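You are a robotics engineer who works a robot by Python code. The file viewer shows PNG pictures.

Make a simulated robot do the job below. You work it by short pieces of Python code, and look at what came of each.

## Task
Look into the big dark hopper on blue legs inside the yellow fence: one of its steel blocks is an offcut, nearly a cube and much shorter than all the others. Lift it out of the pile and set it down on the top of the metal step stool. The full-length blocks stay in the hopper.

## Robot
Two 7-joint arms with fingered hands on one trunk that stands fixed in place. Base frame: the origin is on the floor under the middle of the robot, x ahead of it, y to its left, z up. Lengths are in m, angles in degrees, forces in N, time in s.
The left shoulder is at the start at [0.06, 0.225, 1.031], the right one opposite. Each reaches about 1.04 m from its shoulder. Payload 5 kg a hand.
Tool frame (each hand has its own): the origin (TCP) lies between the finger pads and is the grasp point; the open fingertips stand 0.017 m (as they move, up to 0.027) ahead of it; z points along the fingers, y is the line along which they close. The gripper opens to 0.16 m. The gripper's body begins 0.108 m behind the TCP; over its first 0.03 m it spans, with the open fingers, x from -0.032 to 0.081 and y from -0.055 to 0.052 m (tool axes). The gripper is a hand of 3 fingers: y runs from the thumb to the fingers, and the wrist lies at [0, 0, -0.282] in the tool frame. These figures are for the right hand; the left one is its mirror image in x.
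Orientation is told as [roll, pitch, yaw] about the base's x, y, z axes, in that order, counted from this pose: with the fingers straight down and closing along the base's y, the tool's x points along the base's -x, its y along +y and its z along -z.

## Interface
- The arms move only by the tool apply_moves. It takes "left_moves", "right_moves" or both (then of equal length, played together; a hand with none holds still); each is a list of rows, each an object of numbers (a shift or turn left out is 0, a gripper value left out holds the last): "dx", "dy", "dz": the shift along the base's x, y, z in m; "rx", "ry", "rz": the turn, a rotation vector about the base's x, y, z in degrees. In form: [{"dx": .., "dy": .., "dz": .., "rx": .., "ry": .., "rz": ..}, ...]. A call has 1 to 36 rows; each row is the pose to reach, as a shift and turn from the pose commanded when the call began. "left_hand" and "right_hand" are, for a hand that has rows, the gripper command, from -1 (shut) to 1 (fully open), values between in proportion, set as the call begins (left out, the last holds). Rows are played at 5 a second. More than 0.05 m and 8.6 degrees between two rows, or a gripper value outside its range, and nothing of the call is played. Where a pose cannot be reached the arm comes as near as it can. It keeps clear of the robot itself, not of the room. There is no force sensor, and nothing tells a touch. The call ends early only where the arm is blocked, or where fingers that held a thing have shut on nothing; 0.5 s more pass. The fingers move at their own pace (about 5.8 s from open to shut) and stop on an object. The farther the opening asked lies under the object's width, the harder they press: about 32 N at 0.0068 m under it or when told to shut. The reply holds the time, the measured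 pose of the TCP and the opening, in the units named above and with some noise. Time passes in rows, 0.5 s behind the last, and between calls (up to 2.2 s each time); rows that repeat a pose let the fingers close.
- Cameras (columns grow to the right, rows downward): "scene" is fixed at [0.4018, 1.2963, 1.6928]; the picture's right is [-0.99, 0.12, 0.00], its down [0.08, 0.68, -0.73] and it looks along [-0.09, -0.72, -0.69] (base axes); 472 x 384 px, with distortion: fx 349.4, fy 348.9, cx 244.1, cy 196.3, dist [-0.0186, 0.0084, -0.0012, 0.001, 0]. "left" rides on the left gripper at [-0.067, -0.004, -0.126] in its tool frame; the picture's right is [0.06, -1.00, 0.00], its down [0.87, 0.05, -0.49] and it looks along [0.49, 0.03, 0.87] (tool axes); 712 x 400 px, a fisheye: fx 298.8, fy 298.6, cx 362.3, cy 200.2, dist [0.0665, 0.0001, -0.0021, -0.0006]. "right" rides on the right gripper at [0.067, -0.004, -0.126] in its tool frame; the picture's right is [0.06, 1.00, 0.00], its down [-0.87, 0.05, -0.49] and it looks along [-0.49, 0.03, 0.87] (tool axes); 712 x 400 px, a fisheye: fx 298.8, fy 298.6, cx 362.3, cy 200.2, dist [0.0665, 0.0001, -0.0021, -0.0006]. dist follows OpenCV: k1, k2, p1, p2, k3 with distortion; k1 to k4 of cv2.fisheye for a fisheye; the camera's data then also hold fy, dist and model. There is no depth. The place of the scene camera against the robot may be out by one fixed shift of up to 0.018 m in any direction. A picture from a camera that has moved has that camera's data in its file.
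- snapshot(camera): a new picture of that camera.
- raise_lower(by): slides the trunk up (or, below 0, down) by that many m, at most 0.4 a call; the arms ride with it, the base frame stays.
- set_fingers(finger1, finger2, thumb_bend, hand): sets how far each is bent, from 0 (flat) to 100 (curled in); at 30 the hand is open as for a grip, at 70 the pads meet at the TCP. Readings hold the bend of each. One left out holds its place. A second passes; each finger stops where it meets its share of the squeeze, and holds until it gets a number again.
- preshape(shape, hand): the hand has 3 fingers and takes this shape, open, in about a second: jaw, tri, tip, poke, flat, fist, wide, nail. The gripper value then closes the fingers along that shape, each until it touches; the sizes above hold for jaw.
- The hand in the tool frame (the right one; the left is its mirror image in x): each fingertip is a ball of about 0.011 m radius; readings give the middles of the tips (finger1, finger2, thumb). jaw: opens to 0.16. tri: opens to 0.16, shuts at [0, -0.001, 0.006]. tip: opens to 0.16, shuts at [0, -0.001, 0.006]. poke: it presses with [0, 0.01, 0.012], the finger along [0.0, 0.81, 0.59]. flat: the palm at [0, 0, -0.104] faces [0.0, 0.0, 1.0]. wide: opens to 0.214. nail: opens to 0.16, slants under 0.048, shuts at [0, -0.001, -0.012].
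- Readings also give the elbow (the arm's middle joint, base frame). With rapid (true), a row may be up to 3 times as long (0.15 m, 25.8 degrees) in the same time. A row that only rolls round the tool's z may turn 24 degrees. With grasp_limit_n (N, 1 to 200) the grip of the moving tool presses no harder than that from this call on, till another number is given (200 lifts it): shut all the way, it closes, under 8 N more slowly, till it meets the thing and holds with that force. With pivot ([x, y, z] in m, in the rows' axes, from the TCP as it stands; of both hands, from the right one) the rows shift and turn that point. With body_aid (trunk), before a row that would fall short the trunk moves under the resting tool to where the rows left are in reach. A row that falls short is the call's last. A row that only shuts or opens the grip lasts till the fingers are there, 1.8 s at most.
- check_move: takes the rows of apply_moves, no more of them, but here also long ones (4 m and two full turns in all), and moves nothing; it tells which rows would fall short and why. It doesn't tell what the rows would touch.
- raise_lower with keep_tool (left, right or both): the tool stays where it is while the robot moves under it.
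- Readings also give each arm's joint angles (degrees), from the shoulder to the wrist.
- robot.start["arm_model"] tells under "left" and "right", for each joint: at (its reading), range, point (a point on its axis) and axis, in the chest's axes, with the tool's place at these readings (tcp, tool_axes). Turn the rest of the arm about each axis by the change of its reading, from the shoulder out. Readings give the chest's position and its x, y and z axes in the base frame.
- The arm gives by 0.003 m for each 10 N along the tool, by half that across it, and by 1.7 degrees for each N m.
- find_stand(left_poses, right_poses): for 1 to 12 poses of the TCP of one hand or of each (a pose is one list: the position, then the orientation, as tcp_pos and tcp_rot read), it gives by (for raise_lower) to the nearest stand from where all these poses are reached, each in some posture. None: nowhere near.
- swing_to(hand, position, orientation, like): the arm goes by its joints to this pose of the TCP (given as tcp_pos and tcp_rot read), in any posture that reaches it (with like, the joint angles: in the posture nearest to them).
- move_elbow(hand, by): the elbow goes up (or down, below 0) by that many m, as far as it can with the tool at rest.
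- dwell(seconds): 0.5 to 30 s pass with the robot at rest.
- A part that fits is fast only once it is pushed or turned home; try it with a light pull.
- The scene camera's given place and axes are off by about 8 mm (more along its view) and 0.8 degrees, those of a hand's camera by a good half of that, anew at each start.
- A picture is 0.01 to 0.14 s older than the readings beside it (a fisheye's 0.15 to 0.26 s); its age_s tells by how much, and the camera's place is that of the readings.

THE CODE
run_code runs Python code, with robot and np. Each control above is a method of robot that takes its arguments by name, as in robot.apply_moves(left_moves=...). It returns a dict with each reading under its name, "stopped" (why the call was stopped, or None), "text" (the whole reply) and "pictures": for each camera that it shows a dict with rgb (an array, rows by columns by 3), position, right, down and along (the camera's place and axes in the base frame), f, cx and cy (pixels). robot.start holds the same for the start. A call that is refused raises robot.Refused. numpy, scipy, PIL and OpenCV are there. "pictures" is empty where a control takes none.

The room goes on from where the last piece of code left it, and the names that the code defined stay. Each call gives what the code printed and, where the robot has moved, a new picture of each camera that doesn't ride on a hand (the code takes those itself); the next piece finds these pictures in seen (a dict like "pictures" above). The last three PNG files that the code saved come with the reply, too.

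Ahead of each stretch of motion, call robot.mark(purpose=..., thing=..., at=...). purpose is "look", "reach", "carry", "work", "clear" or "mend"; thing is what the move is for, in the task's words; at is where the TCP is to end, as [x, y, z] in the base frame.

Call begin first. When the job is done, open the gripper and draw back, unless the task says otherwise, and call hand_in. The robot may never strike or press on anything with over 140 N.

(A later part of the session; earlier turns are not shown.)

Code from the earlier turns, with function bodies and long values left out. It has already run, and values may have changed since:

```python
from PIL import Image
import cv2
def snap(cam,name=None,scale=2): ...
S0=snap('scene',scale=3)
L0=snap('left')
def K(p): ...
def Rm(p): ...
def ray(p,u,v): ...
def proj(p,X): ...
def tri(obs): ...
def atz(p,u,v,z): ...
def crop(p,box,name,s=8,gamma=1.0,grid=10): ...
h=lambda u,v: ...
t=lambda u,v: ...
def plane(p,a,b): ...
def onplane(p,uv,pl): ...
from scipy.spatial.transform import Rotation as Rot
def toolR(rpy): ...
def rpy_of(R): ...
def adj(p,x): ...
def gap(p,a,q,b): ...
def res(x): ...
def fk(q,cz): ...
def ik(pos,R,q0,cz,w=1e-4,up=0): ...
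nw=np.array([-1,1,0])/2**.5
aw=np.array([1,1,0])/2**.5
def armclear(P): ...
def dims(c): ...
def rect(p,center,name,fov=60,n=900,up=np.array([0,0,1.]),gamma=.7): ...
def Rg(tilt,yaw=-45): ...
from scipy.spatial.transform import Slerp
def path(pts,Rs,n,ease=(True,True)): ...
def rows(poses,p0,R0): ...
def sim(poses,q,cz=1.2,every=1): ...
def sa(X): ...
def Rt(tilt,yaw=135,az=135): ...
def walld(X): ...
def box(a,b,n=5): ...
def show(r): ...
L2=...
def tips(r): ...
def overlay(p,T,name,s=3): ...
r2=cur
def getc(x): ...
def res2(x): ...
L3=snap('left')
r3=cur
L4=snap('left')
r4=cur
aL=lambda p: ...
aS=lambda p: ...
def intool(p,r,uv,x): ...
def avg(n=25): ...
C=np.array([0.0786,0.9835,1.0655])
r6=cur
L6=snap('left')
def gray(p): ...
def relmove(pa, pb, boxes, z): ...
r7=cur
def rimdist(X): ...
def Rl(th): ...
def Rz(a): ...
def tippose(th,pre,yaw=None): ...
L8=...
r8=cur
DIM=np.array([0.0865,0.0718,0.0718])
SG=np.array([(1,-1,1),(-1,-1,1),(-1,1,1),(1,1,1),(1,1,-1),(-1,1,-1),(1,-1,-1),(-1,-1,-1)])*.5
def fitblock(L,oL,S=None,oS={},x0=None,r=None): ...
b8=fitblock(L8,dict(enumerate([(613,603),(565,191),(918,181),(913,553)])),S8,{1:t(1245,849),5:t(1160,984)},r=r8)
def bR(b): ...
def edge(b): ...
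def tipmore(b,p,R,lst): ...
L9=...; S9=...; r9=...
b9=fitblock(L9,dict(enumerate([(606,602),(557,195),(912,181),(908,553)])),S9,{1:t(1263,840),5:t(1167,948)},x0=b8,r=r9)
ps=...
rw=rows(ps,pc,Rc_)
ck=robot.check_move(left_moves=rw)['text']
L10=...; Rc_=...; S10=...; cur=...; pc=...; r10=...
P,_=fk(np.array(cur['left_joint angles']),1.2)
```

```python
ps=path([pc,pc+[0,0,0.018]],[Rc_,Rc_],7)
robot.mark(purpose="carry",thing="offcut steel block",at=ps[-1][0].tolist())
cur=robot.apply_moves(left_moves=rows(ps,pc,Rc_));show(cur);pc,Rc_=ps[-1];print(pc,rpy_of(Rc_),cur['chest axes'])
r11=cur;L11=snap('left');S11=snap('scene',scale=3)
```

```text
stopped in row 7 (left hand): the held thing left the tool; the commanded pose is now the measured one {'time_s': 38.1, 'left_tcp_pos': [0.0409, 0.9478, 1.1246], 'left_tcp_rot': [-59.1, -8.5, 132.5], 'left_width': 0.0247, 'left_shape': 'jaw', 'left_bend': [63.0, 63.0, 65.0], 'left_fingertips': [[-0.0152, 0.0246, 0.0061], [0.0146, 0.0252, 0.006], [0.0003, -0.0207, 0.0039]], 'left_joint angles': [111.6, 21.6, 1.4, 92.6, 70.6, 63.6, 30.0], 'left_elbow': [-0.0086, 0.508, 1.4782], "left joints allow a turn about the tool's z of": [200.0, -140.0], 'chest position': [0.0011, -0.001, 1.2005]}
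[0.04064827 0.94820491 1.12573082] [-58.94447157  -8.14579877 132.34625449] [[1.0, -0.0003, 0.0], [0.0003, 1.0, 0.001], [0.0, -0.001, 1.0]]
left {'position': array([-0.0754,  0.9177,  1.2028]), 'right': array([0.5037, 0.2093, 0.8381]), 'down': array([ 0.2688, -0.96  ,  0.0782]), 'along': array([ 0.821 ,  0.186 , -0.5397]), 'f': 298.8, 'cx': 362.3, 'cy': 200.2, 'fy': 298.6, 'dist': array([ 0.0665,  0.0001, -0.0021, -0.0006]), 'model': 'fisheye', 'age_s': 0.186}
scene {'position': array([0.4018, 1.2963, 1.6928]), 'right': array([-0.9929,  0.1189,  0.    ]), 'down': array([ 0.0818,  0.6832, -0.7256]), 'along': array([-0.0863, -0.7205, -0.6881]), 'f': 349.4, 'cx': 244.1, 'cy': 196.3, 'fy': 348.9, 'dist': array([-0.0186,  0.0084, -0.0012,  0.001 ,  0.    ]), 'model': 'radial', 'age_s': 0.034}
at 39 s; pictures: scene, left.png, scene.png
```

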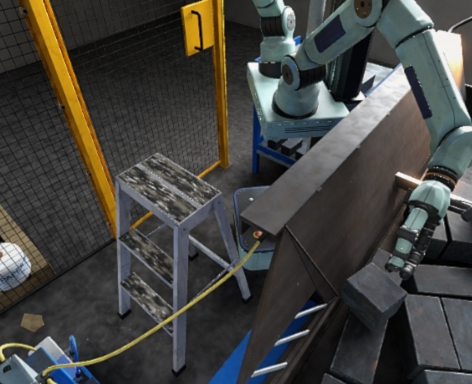

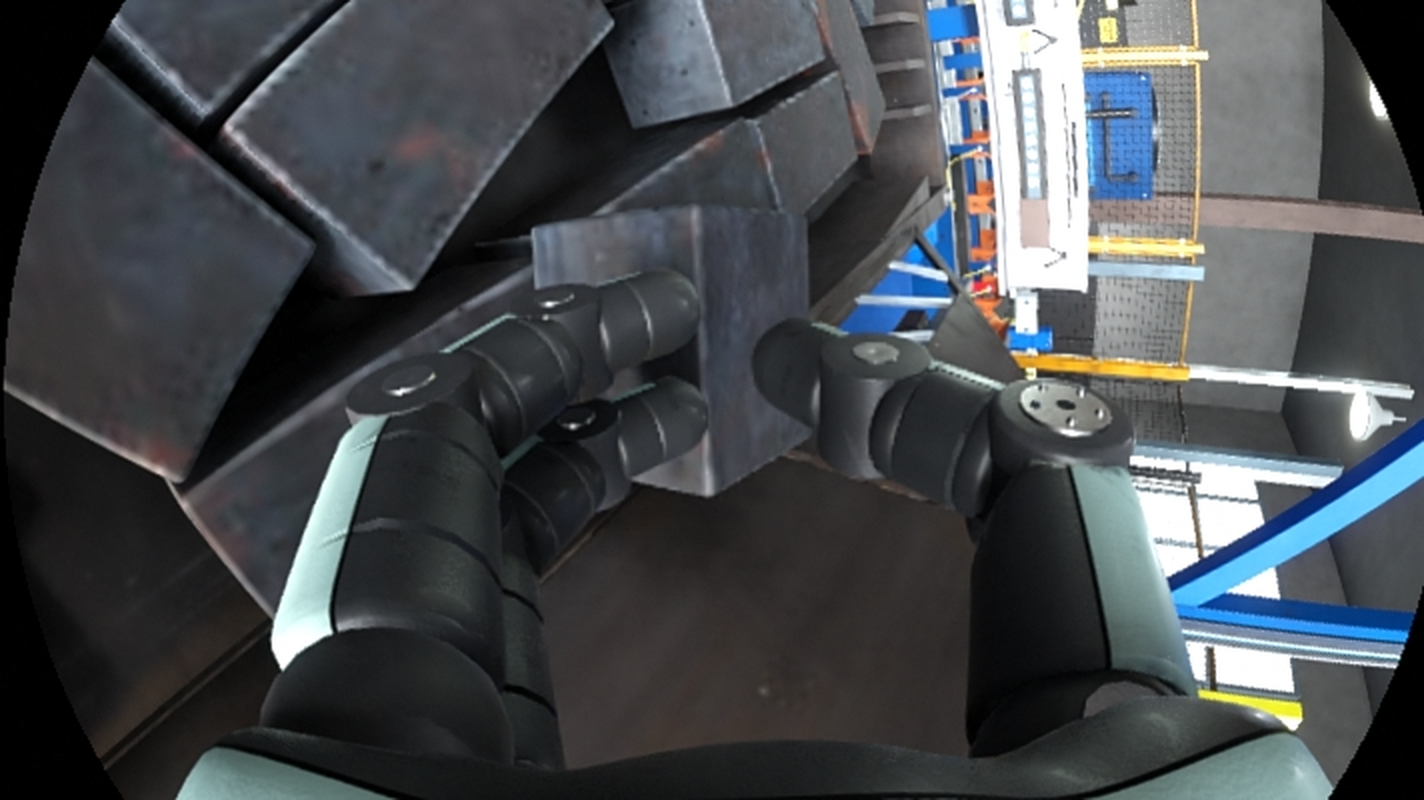

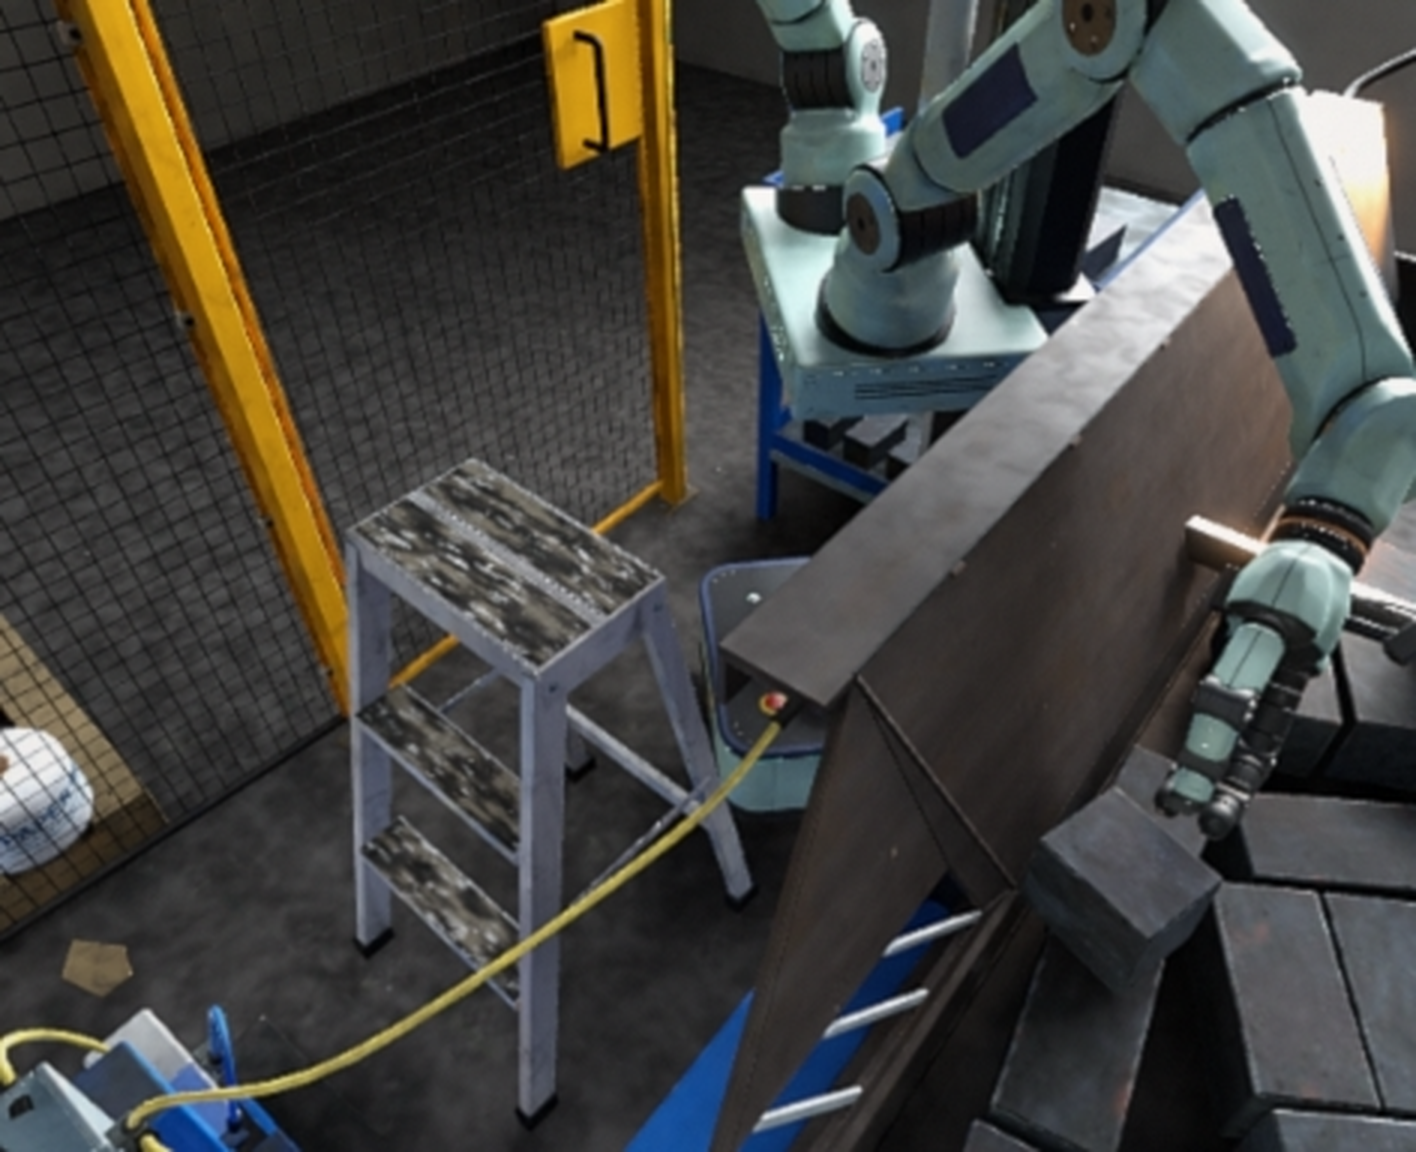

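```python
def tray(p,r,uv):
    R=toolR(r['left_tcp_rot']);o,d=ray(aL(p),*h(*uv));return (o-r['left_tcp_pos'])@R,d@R
def tri2(rs):
    A=np.zeros((3,3));b=np.zeros(3)
    for o,d in rs:m=np.eye(3)-np.outer(d,d);A+=m;b+=m@o
    return np.linalg.solve(A,b)
for p,r,a,b in [(L2,r2,(392,325),(432,437)),(L3,r3,(470,312),(497,427)),(L6,r6,(456,314),(487,429)),(L4,r4,(582,297),(597,419)),(L11,r11,(555,300),(573,418))]:
    o1,d1=tray(p,r,a);o2_,d2=tray(p,r,b);T=np.array(r['left_fingertips']);X=tri2([(o1,d1),(o2_-[.03,0,0],d2)])
    print(r['left_bend'],X.round(4),T[0],np.degrees(np.arctan2(X[1]-T[0,1],T[0,2]-X[2])).round(),np.hypot(*(X-T[0])[1:]).round(4),o1.round(4))
L12=snap('left',scale=1);S12=snap('scene',scale=1)
crop(S12,(320,220,440,350),'a.png',9,0.5)
crop(L12,(200,70,480,290),'b.png',5,0.5,20)
# top view of the pile from the earlier close picture (a to the right, s upward)
def topview(p,z,name,a0=.35,a1=1.0,s0=.05,s1=.40,k=2000):
    A,S=np.meshgrid(np.arange(a0,a1,1/k),np.arange(s1,s0,-1/k))
    X=A.reshape(-1,1)*aw+(S.reshape(-1,1)+.647/2**.5)*nw+[0,0,z]
    m=proj(p,X).reshape(*A.shape,2).astype(np.float32)
    a=cv2.remap(np.asarray(p['rgb']).astype(np.uint8),m[...,0],m[...,1],cv2.INTER_CUBIC);a=np.ascontiguousarray((255*(a/255.)**.55).astype(np.uint8))
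    for x in np.arange(a0,a1,.05):cv2.putText(a,'|%.2f'%x,(int((x-a0)*k),14),0,.45,(255,255,0),1)
    for y in np.arange(s0,s1,.05):cv2.putText(a,'-%.2f'%y,(0,int((s1-y)*k)+4),0,.45,(255,255,0),1)
    Image.fromarray(a).save(name)
topview(aL(L2),1.03,'c.png')
```

```text
[40.0, 40.0, 41.0] [-0.0248  0.0761 -0.0172] [-0.015   0.0696  0.0053] 16.0 0.0234 [-0.0655 -0.0007 -0.1309]
[53.0, 53.0, 52.0] [-0.0229  0.058  -0.0131] [-0.0145  0.0443  0.0058] 36.0 0.0234 [-0.0646 -0.0022 -0.1319]
[51.0, 52.0, 54.0] [-0.0247  0.0607 -0.0147] [-0.0148  0.0476  0.0047] 34.0 0.0235 [-0.0659 -0.002  -0.1318]
[69.0, 69.0, 69.0] [-0.0265  0.0318 -0.0134] [-0.0154  0.0123  0.0067] 44.0 0.028 [-0.0667 -0.0021 -0.131 ]
[63.0, 63.0, 65.0] [-0.0249  0.0395 -0.0119] [-0.0152  0.0246  0.0061] 40.0 0.0233 [-0.0665 -0.0012 -0.1326]
left {'position': array([-0.0752,  0.92  ,  1.2003]), 'right': array([0.5045, 0.2106, 0.8373]), 'down': array([ 0.269 , -0.9598,  0.0794]), 'along': array([ 0.8205,  0.1852, -0.5409]), 'f': 298.8, 'cx': 362.3, 'cy': 200.2, 'fy': 298.6, 'dist': array([ 0.0665,  0.0001, -0.0021, -0.0006]), 'model': 'fisheye', 'age_s': 0.173}
scene {'position': array([0.4018, 1.2963, 1.6928]), 'right': array([-0.9929,  0.1189,  0.    ]), 'down': array([ 0.0818,  0.6832, -0.7256]), 'along': array([-0.0863, -0.7205, -0.6881]), 'f': 349.4, 'cx': 244.1, 'cy': 196.3, 'fy': 348.9, 'dist': array([-0.0186,  0.0084, -0.0012,  0.001 ,  0.    ]), 'model': 'radial', 'age_s': 0.033}
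at 39 s; pictures: a.png, b.png, c.png
```

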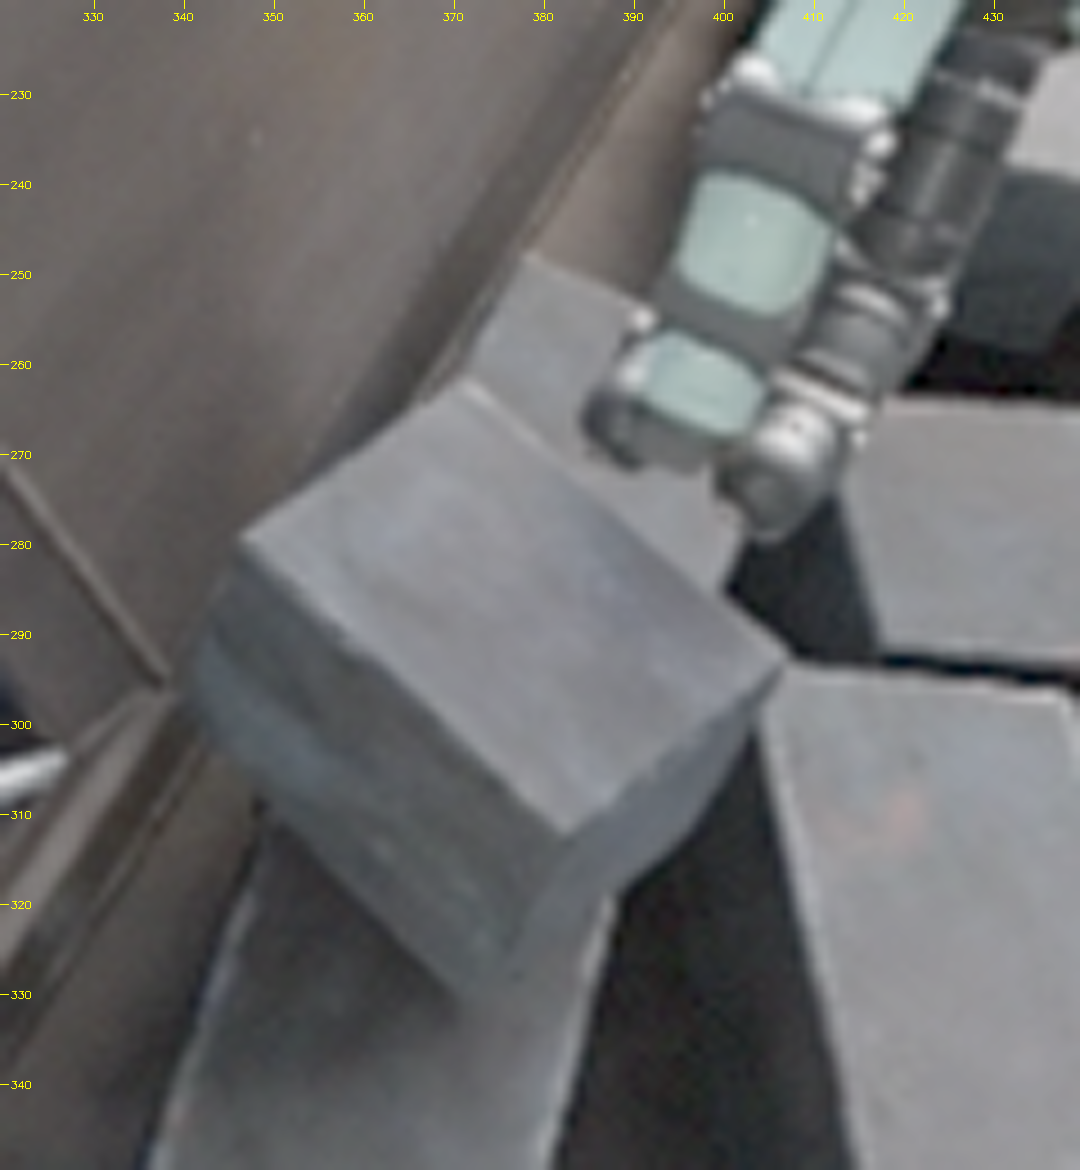

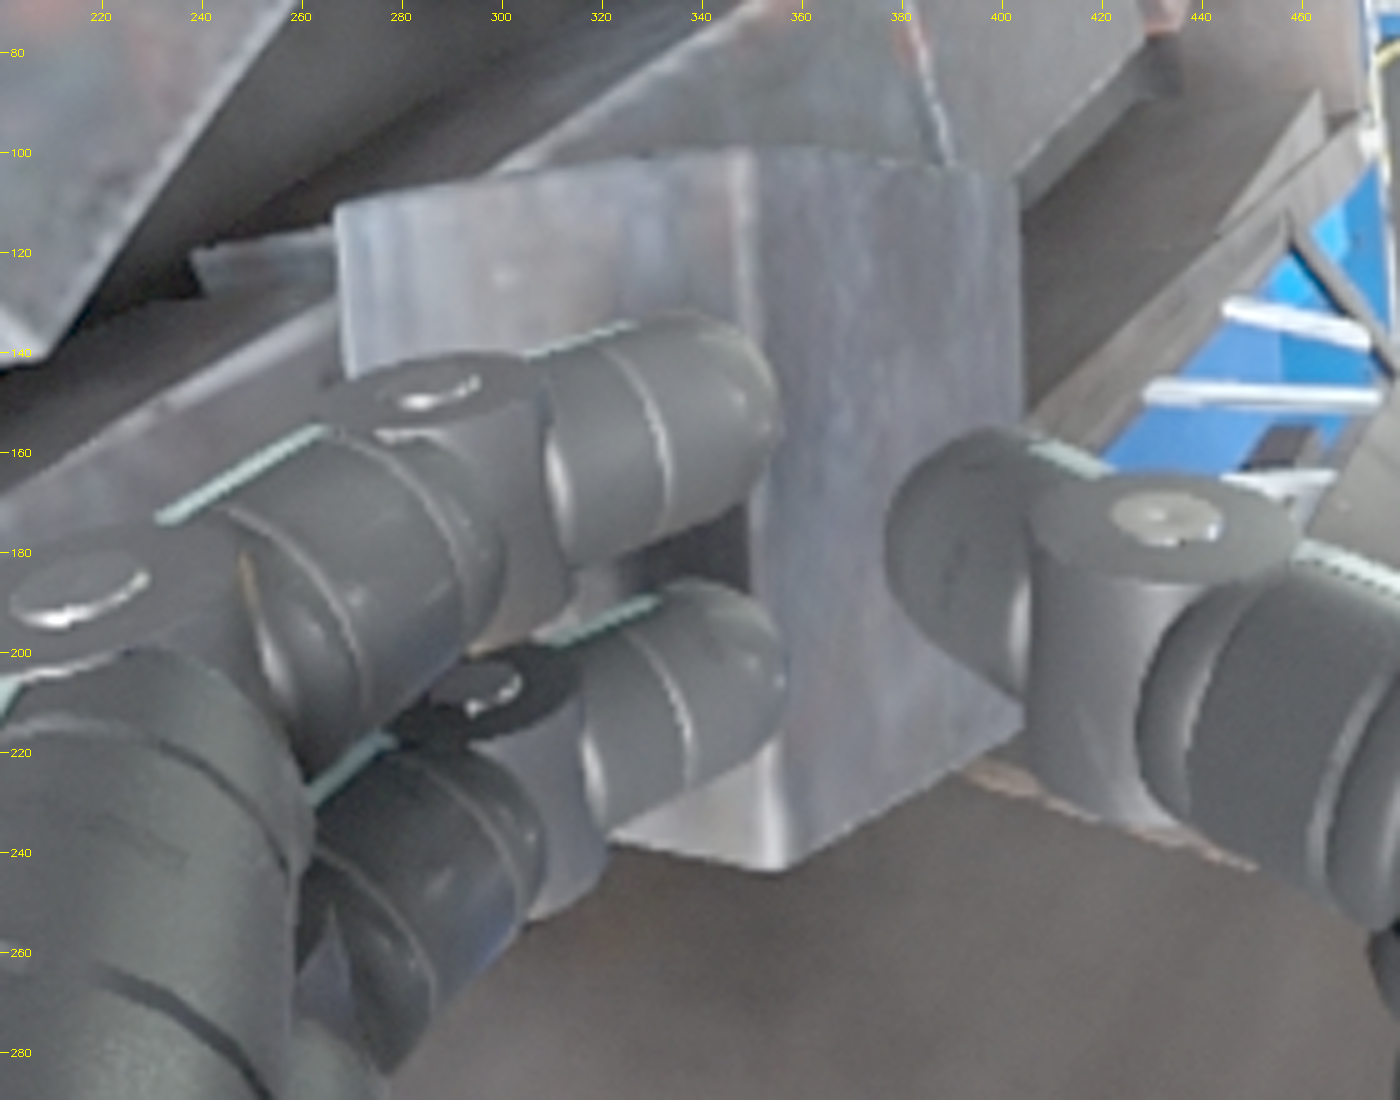

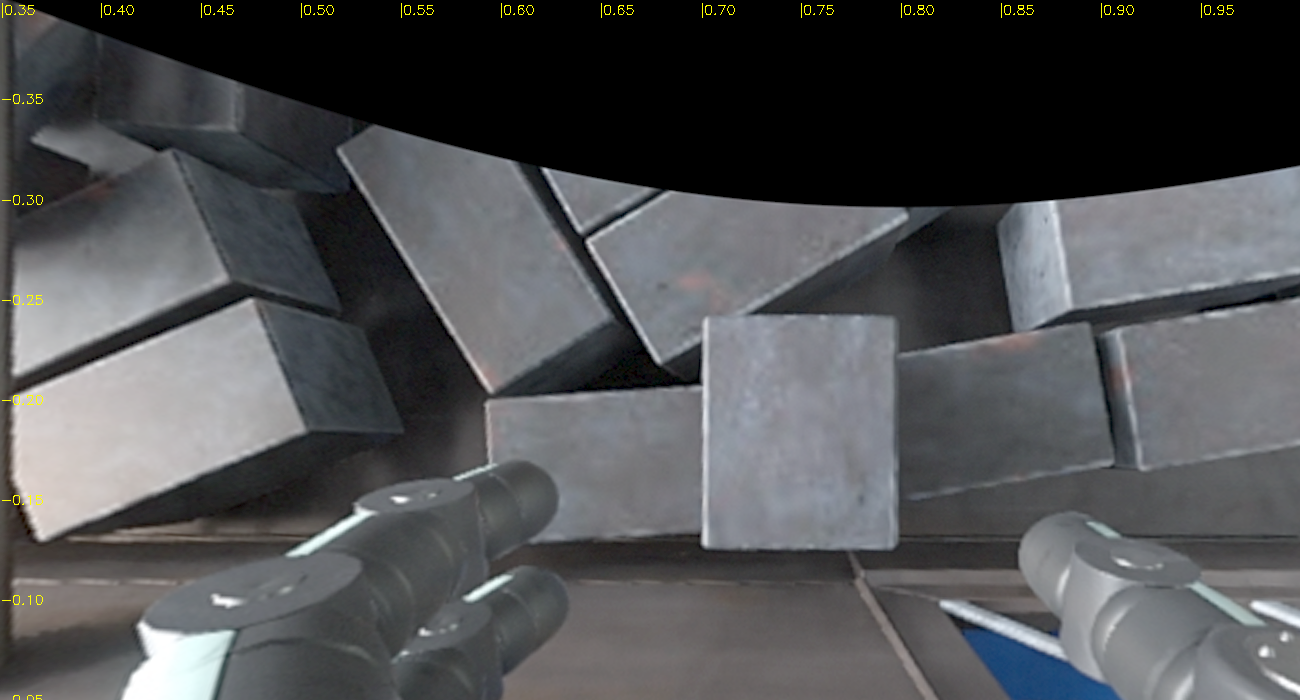

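```python
d2=lambda u,v:(2*u+.5,2*v+.5)
b12=fitblock(L12,{0:d2(356,244),1:d2(349,99),2:d2(403.5,104),3:d2(404,216),7:d2(266.5,111)},S12,{0:(372,261.5),1:(407.5,293),2:(382.5,312.3),3:(346,279.5),5:(374,332)},x0=np.r_[C,0,0,-60],r=r11)
print(sa(b12[:3]),[sa(x) for x in b12[:3]+(SG*DIM)@bR(b12).T][:4])
print('wall knee',sa(tri([(aL(L2),*h(812,375)),(aL(L9),*h(905,497)),(aS(S0),338,295.5)])[0]),sa(tri([(aL(L2),*h(812,375)),(aS(S0),338,295.5)])[0]))
print('U1 corner',[ (sa(X),e) for X,e in [tri([(aL(L2),*h(439,226)),(aL(L8),*h(230,379)),(aL(L9),*h(203,478)),(aL(L6),*h(284,328))])]])
print('U1 near corner',sa(atz(aS(S0),378,248,1.03)),sa(atz(aS(S0),409,262,1.03)))
print('W1 corner',[ (sa(X),e) for X,e in [tri([(aL(L2),*h(305,277)),(aL(L6),*h(141,386)),(aS(S0),414,236)])]])
for p,r,f,th in [(L0,robot.start,[(316,405),(366,325)],[(1148,425),(1113,345)]),(L2,r2,[(300,412),(392,325)],[(1186,430),(1065,348)]),(L6,r6,[(336,402),(456,314)],[(1142,418),(978,352)]),(L10,r10,[(322,408),(432,315)],[(1125,414),(950,348)]),(L11,r11,[(411,381),(555,300)],[(1066,404),(876,351)])]:
    print([intool(p,r,q,x) for q,x in zip(f,[-.0275,-.0255])],r['left_fingertips'][0],[intool(p,r,q,x) for q,x in zip(th,[-.013,-.011])],r['left_fingertips'][2])
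print(cur['left_fingertips'],[sa(x) for x in tips(cur)])
```

```text
pose [0.0862, 0.9758, 1.0643, -0.68, 0.5644, -61.9892] res 2.1 low z [1.0276 1.0284 1.0284 1.0293]
 tips in block [[-13.1, -65.4, 37.6], [15.5, -58.4, 33.1], [1.8, -39.9, 75.4]] com in tool [18.7 23.  74.8]
[0.172 0.751 1.064] [array([0.14 , 0.704, 1.1  ]), array([0.223, 0.73 , 1.101]), array([0.202, 0.798, 1.1  ]), array([0.119, 0.773, 1.099])]
wall knee [0.113 0.784 1.078] [0.113 0.778 1.042]
U1 corner [(array([0.2  , 0.592, 1.024]), [0.0012, 0.0004, 0.0006, 0.0008])]
U1 near corner [0.127 0.597 1.03 ] [0.2   0.592 1.03 ]
W1 corner [(array([0.184, 0.498, 1.023]), [0.0013, 0.0006, 0.0018])]
[[-0.0275, 0.0698, -0.0595], [-0.0255, 0.0853, -0.0181]] [-0.015, 0.0909, 0.0061] [[-0.013, -0.0718, -0.0549], [-0.011, -0.0878, -0.0177]] [0.0, -0.0927, 0.0057]
[[-0.0275, 0.0696, -0.0608], [-0.0255, 0.075, -0.0196]] [-0.015, 0.0696, 0.0053] [[-0.013, -0.0785, -0.0565], [-0.011, -0.0738, -0.0179]] [0.0004, -0.0719, 0.0057]
[[-0.0275, 0.0631, -0.0586], [-0.0255, 0.0595, -0.017]] [-0.0148, 0.0476, 0.0047] [[-0.013, -0.0733, -0.0521], [-0.011, -0.0532, -0.019]] [0.0, -0.043, 0.0039]
[[-0.0275, 0.0669, -0.0598], [-0.0255, 0.0677, -0.0152]] [-0.0153, 0.0572, 0.0071] [[-0.013, -0.0693, -0.0508], [-0.011, -0.0464, -0.0165]] [-0.0001, -0.0352, 0.0038]
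[[-0.0275, 0.0527, -0.0529], [-0.0255, 0.0383, -0.0135]] [-0.0152, 0.0246, 0.0061] [[-0.013, -0.0605, -0.0457], [-0.011, -0.0304, -0.0164]] [0.0003, -0.0207, 0.0039]
[[-0.0152, 0.0246, 0.0061], [0.0146, 0.0252, 0.006], [0.0003, -0.0207, 0.0039]] [array([0.203, 0.693, 1.103]), array([0.173, 0.691, 1.098]), array([0.181, 0.713, 1.14 ])]
at 39 s; pictures: none, as the robot has not moved
```

```python
def Rh(lean,yaw):  # hand square to a block of this yaw, leaning toward the two fingers
    return Rz(yaw+45)@Rl(lean)@toolR([0,0,135])
def fromsa(s,a,z): return a*aw+(s+.647/2**.5)*nw+[0,0,z]
def boxd(X,b):
    q=np.abs((np.atleast_2d(X)-b[:3])@bR(b))-DIM/2;return np.linalg.norm(np.maximum(q,0),axis=1)+np.minimum(q.max(1),0)
pc=np.array([0.0409,0.9485,1.1238]);Rc_=toolR(cur['left_tcp_rot'])
Rs=Rh(15,-62);Gs=b12[:3]+[0,0,0.001]-0.0015*bR(b12)[:,1]
above=Gs+[0,0,0.075]-0.004*bR(b12)[:,1]
ps=path([pc,(pc+above)/2+[0,0,0.014],above],[Rc_,Slerp([0,1],Rot.from_matrix([Rc_,Rs]))(.5).as_matrix(),Rs],14)
for i,(p,R) in enumerate(ps):
    w=min(.0247+.0276*.2*i,.108)/2+.011
    print(i,(boxd(p+np.array([[-.015,w,.006],[.015,w,.006],[0,-w,.005]])@R.T,b12)-.011).round(3),end=' ')
print();q=sim(ps,np.array(cur['left_joint angles']),every=3);sim([(Gs,Rs)],q)
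rw=rows(ps,pc,Rc_);ck=robot.check_move(left_moves=rows(ps+[(Gs,Rs)],pc,Rc_))['text'];print(ck)
if ck.startswith('every'):
    robot.mark(purpose="mend",thing="offcut steel block",at=Gs.tolist())
    cur=robot.apply_moves(left_moves=rw,left_hand=0.35);show(cur);pc,Rc_=ps[-1];print(pc,rpy_of(Rc_))
    r13=cur;L13=snap('left');S13=snap('scene',scale=3)
```

```text
0 [0.017 0.01  0.03 ] 1 [0.017 0.01  0.035] 2 [0.018 0.011 0.04 ] 3 [0.018 0.011 0.045] 4 [0.019 0.013 0.05 ] 5 [0.019 0.014 0.053] 6 [0.02  0.015 0.055] 7 [0.02  0.016 0.056] 8 [0.02  0.017 0.055] 9 [0.02  0.018 0.052] 10 [0.019 0.018 0.048] 11 [0.019 0.019 0.044] 12 [0.019 0.019 0.042] 13 [0.021 0.021 0.043] 
0 [0.042 0.949 1.125] s 0.184 [111.  21.   1.  92.  70.  63.  31.] 0.0 [-0.005  0.508  1.48 ] [0.167, 0.117, 0.168]
3 [0.049 0.953 1.136] s 0.182 [106.  20.  -2.  85.  55.  61.  47.] 0.0 [0.009 0.507 1.484] [0.174, 0.143, 0.174]
6 [0.058 0.959 1.145] s 0.18 [100.  21.  -7.  75.  36.  65.  64.] 0.0 [0.025 0.515 1.478] [0.173, 0.166, 0.172]
9 [0.07  0.966 1.145] s 0.176 [ 92.  27. -13.  59.  15.  78.  76.] 0.0 [0.043 0.543 1.448] [0.158, 0.173, 0.169]
12 [0.08  0.973 1.141] s 0.173 [ 88.  37. -17.  36.  -2.  99.  78.] 0.0 [0.056 0.583 1.386] [0.115, 0.134, 0.166]
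13 [0.081 0.973 1.14 ] s 0.173 [ 88.  39. -18.  33.  -3. 102.  78.] 0.0 [0.056 0.588 1.377] [0.108, 0.124, 0.166]
0 [0.085 0.975 1.065] s 0.172 [ 87.  39. -17.  43.   3.  88.  80.] 0.0 [0.064 0.59  1.372] [0.106, 0.107, 0.165]
every row is in reach
left fingertips at the last pose, as now bent (base frame): [[0.065, 0.983, 1.056], [0.079, 0.956, 1.056], [0.095, 0.982, 1.064]]
None {'time_s': 42.3, 'left_tcp_pos': [0.0803, 0.9721, 1.1414], 'left_tcp_rot': [-14.7, -0.1, 118.1], 'left_width': 0.1056, 'left_shape': 'jaw', 'left_bend': [43.0, 43.0, 44.0], 'left_fingertips': [[-0.0157, 0.0652, 0.0069], [0.0152, 0.0642, 0.0056], [0.0003, -0.0665, 0.0048]], 'left_joint angles': [88.8, 38.5, -16.5, 32.7, -4.1, 101.9, 78.0], 'left_elbow': [0.0544, 0.5875, 1.3797], "left joints allow a turn about the tool's z of": [260.0, -100.0], 'chest position': [-0.0004, -0.0001, 1.2018]}
[0.08134626 0.97323788 1.14040028] [-15.   0. 118.]
left {'position': array([0.0243, 1.0188, 1.2646]), 'right': array([0.8808, 0.3982, 0.2563]), 'down': array([ 0.2508, -0.8514,  0.4606]), 'along': array([ 0.4016, -0.3415, -0.8498]), 'f': 298.8, 'cx': 362.3, 'cy': 200.2, 'fy': 298.6, 'dist': array([ 0.0665,  0.0001, -0.0021, -0.0006]), 'model': 'fisheye', 'age_s': 0.193}
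scene {'position': array([0.4018, 1.2963, 1.6928]), 'right': array([-0.9929,  0.1189,  0.    ]), 'down': array([ 0.0818,  0.6832, -0.7256]), 'along': array([-0.0863, -0.7205, -0.6881]), 'f': 349.4, 'cx': 244.1, 'cy': 196.3, 'fy': 348.9, 'dist': array([-0.0186,  0.0084, -0.0012,  0.001 ,  0.    ]), 'model': 'radial', 'age_s': 0.02}
at 42 s; pictures: scene, left.png, scene.png
```

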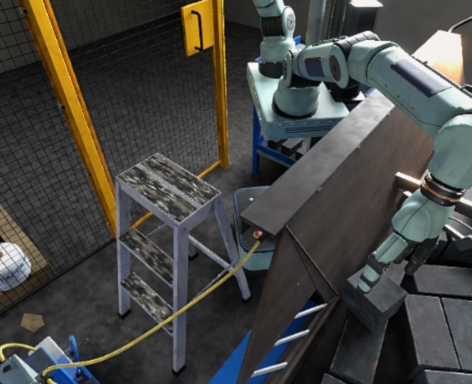

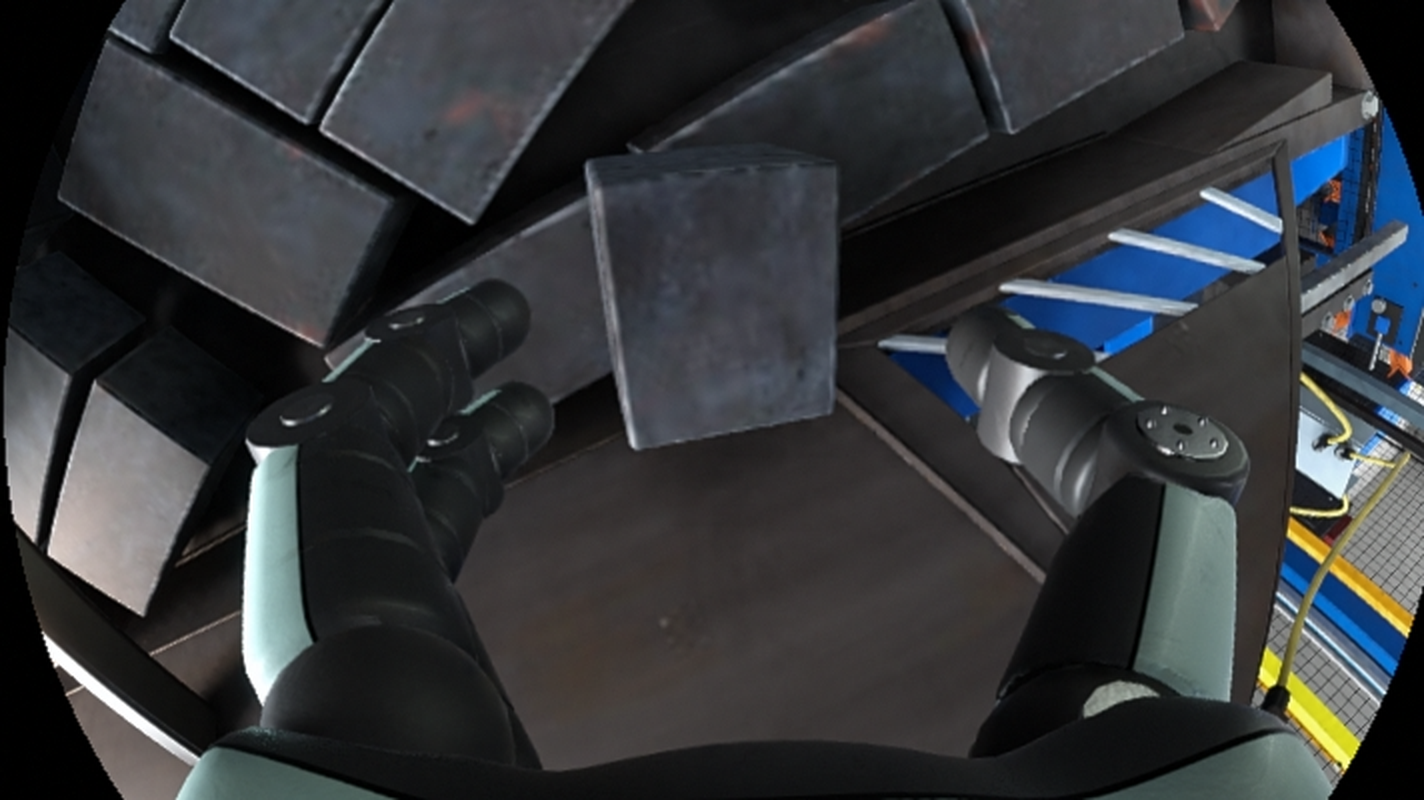

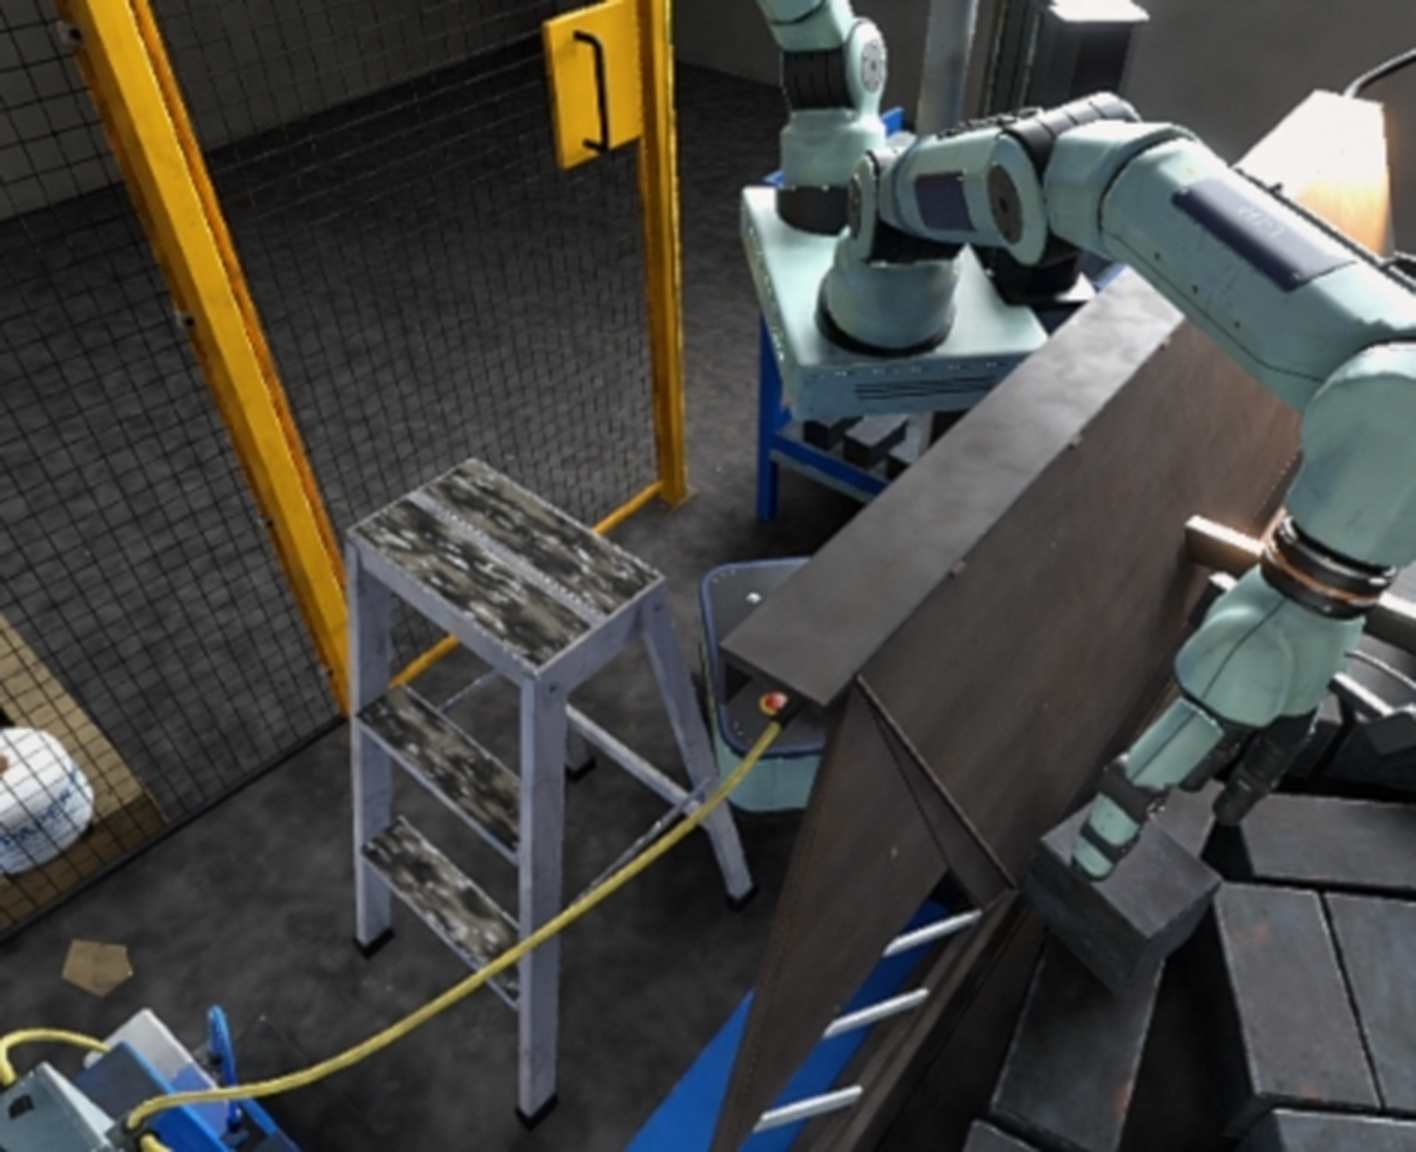

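```python
b13=fitblock(L13,{0:(635,450),1:(597,168),2:(837,163),3:(834,413)},S13,{0:(372,261.5),1:(407.5,293),2:(382.5,312.3),3:(346,279.5),5:(374,332)},x0=b12,r=r13)
Gs=np.r_[b13[:2],1.071]-0.0015*bR(b13)[:,1];Gs[2]=1.071
ps=path([pc,Gs],[Rc_,Rs],6)
robot.mark(purpose="mend",thing="offcut steel block",at=Gs.tolist())
cur=robot.apply_moves(left_moves=rows(ps,pc,Rc_));show(cur);pc,Rc_=ps[-1]
if cur['stopped'] is None and np.linalg.norm(np.array(cur['left_tcp_pos'])-Gs)<0.005:
    cur=robot.apply_moves(left_moves=[{}],left_hand=-1);show(cur)
r14=cur;L14=snap('left');S14=snap('scene',scale=3)
```

```text
pose [0.087, 0.9763, 1.0669, -2.2972, -1.9337, -63.4042] res 4.0 low z [1.0311 1.0282 1.034  1.031 ]
 tips in block [[-11.6, -71.6, 48.9], [19.3, -70.1, 49.4], [2.3, 54.2, 88.9]] com in tool [-0.5 11.3 74. ]
None {'time_s': 44.1, 'left_tcp_pos': [0.0856, 0.9776, 1.0713], 'left_tcp_rot': [-14.8, -0.1, 118.0], 'left_width': 0.1056, 'left_shape': 'jaw', 'left_bend': [43.0, 43.0, 44.0], 'left_fingertips': [[-0.0157, 0.0652, 0.0069], [0.0152, 0.0642, 0.0056], [0.0003, -0.0665, 0.0048]], 'left_joint angles': [87.2, 39.3, -15.7, 42.7, 1.4, 88.4, 80.7], 'left_elbow': [0.0607, 0.5921, 1.3735], "left joints allow a turn about the tool's z of": [270.0, -100.0], 'chest position': [-0.0003, -0.0004, 1.2018]}
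None {'time_s': 46.4, 'left_tcp_pos': [0.0871, 0.9771, 1.0702], 'left_tcp_rot': [-14.0, -0.1, 118.0], 'left_width': 0.0725, 'left_shape': 'jaw', 'left_bend': [52.0, 52.0, 51.0], 'left_fingertips': [[-0.0143, 0.047, 0.0062], [0.0145, 0.0469, 0.0059], [0.0002, -0.0476, 0.0049]], 'left_joint angles': [86.9, 39.8, -16.2, 41.6, 0.3, 89.4, 81.1], 'left_elbow': [0.0651, 0.5885, 1.37], "left joints allow a turn about the tool's z of": [270.0, -100.0], 'chest position': [-0.0001, 0.0, 1.2018]}
left {'position': array([0.0323, 1.0232, 1.1926]), 'right': array([0.884 , 0.4006, 0.2412]), 'down': array([ 0.2583, -0.8483,  0.4622]), 'along': array([ 0.3897, -0.3463, -0.8534]), 'f': 298.8, 'cx': 362.3, 'cy': 200.2, 'fy': 298.6, 'dist': array([ 0.0665,  0.0001, -0.0021, -0.0006]), 'model': 'fisheye', 'age_s': 0.177}
scene {'position': array([0.4018, 1.2963, 1.6928]), 'right': array([-0.9929,  0.1189,  0.    ]), 'down': array([ 0.0818,  0.6832, -0.7256]), 'along': array([-0.0863, -0.7205, -0.6881]), 'f': 349.4, 'cx': 244.1, 'cy': 196.3, 'fy': 348.9, 'dist': array([-0.0186,  0.0084, -0.0012,  0.001 ,  0.    ]), 'model': 'radial', 'age_s': 0.037}
at 46 s; pictures: scene, left.png, scene.png
```

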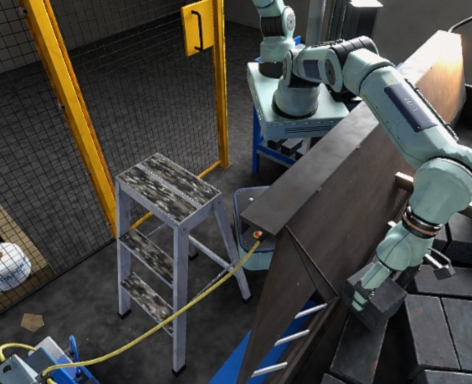

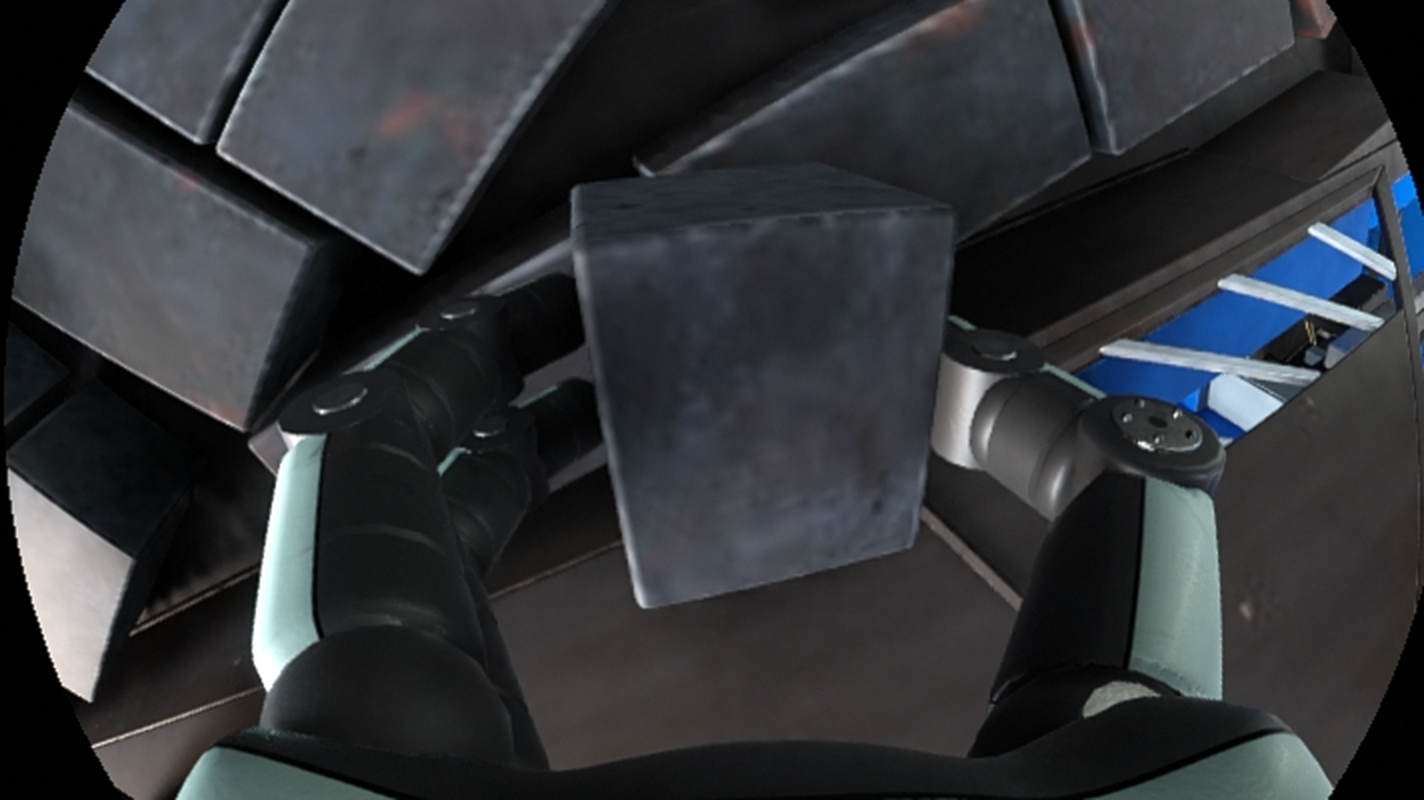

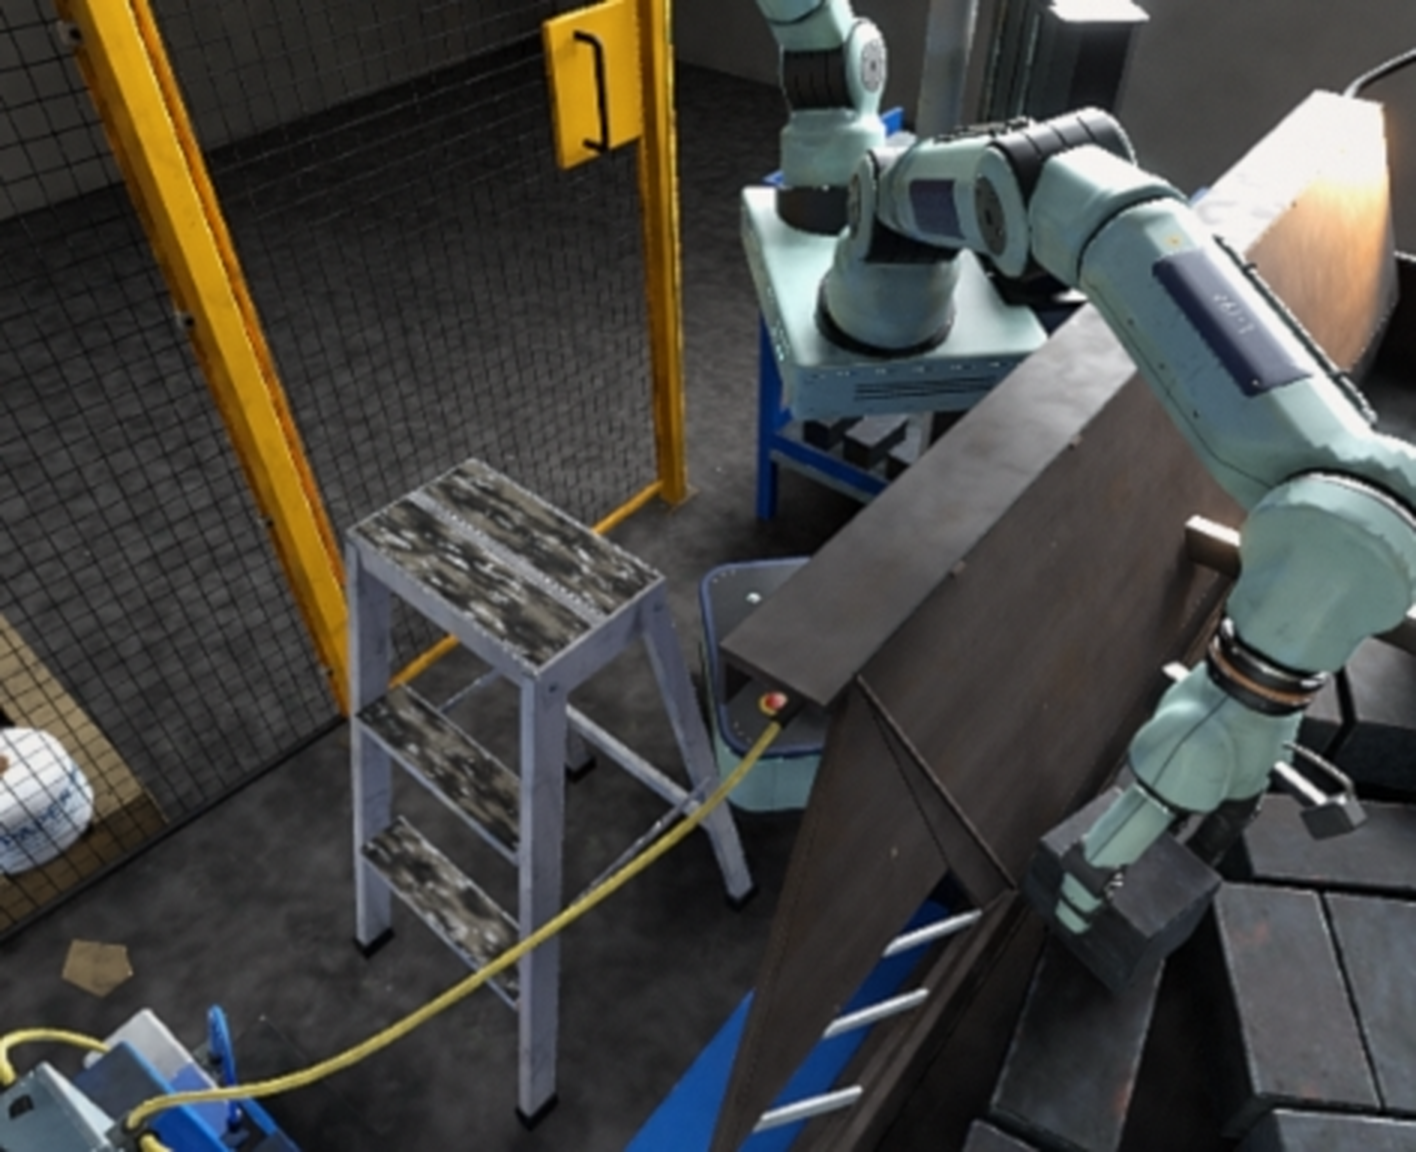

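```python
b14=fitblock(L14,{0:(642,609),1:(579,245),2:(954,207),3:(917,544),7:(572,188),5:(815,162)},S14,{1:(407.5,293),3:(346,279.5)},x0=b12,r=r14)
print(sa(b14[:3]))
tgt=fromsa(0.170,0.611,b14[2]);dyaw=-43-b14[5]
pe=tgt+Rz(dyaw)@(pc-b14[:3])+[0,0,0.003];Re=Rz(dyaw)@Rc_
mid=(pc+pe)/2+[0,0,.0015]+0.001*nw
ps=path([pc,mid,pe],[Rc_,Rz(dyaw*.75)@Rc_,Re],16)
sim(ps,np.array(cur['left_joint angles']),every=5)
rw=rows(ps,pc,Rc_);ck=robot.check_move(left_moves=rw)['text'];print(ck)
if ck.startswith('every') and abs(dyaw-19)<4:
    robot.mark(purpose="mend",thing="offcut steel block",at=pe.tolist())
    cur=robot.apply_moves(left_moves=rw);show(cur);pc,Rc_=ps[-1];print(pc,rpy_of(Rc_))
    r15=cur;L15=snap('left');S15=snap('scene',scale=3)
```

```text
pose [0.0887, 0.977, 1.0629, -0.8044, -0.2894, -62.0612] res 2.0 low z [1.0267 1.0262 1.0277 1.0273]
 tips in block [[-15.2, -45.3, -10.6], [13.6, -45.3, -10.5], [-0.6, 45.8, 14.7]] com in tool [0.8 0.5 7.4]
[0.171 0.754 1.063]
0 [0.084 0.974 1.071] s 0.172 [ 87.  39. -16.  44.   2.  88.  81.] 0.0 [0.063 0.588 1.376] [0.109, 0.111, 0.165]
5 [0.05  0.941 1.073] s 0.172 [ 87.  30. -18.  61.   7.  76.  88.] 0.0 [0.061 0.557 1.429] [0.15, 0.137, 0.165]
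10 [0.012 0.902 1.074] s 0.171 [ 88.  24. -19.  74.  11.  69.  90.] 0.0 [0.055 0.529 1.465] [0.174, 0.148, 0.164]
15 [-0.014  0.873  1.074] s 0.17 [ 89.  20. -20.  81.  13.  65.  89.] 0.0 [0.049 0.512 1.483] [0.184, 0.152, 0.161]
every row is in reach
left fingertips at the last pose, as now bent (base frame): [[-0.056, 0.852, 1.056], [-0.034, 0.831, 1.056], [0.017, 0.909, 1.083]]
None {'time_s': 50.0, 'left_tcp_pos': [-0.0099, 0.8749, 1.0726], 'left_tcp_rot': [-14.2, 0.3, 137.2], 'left_width': 0.0716, 'left_shape': 'jaw', 'left_bend': [53.0, 53.0, 51.0], 'left_fingertips': [[-0.015, 0.0453, 0.0059], [0.0147, 0.0451, 0.0063], [0.0002, -0.0487, 0.0046]], 'left_joint angles': [90.0, 20.4, -18.2, 80.2, 10.9, 65.9, 90.7], 'left_elbow': [0.0461, 0.5156, 1.4819], "left joints allow a turn about the tool's z of": [280.0, -90.0], 'chest position': [0.0, 0.0004, 1.2013]}
[-0.01410976  0.87348316  1.074     ] [-15.           0.         137.06121849]
left {'position': array([-0.0774,  0.9015,  1.1957]), 'right': array([0.7025, 0.668 , 0.2457]), 'down': array([ 0.5172, -0.7162,  0.4686]), 'along': array([ 0.4889, -0.2021, -0.8485]), 'f': 298.8, 'cx': 362.3, 'cy': 200.2, 'fy': 298.6, 'dist': array([ 0.0665,  0.0001, -0.0021, -0.0006]), 'model': 'fisheye', 'age_s': 0.18}
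scene {'position': array([0.4018, 1.2963, 1.6928]), 'right': array([-0.9929,  0.1189,  0.    ]), 'down': array([ 0.0818,  0.6832, -0.7256]), 'along': array([-0.0863, -0.7205, -0.6881]), 'f': 349.4, 'cx': 244.1, 'cy': 196.3, 'fy': 348.9, 'dist': array([-0.0186,  0.0084, -0.0012,  0.001 ,  0.    ]), 'model': 'radial', 'age_s': 0.04}
at 50 s; pictures: scene, left.png, scene.png
```

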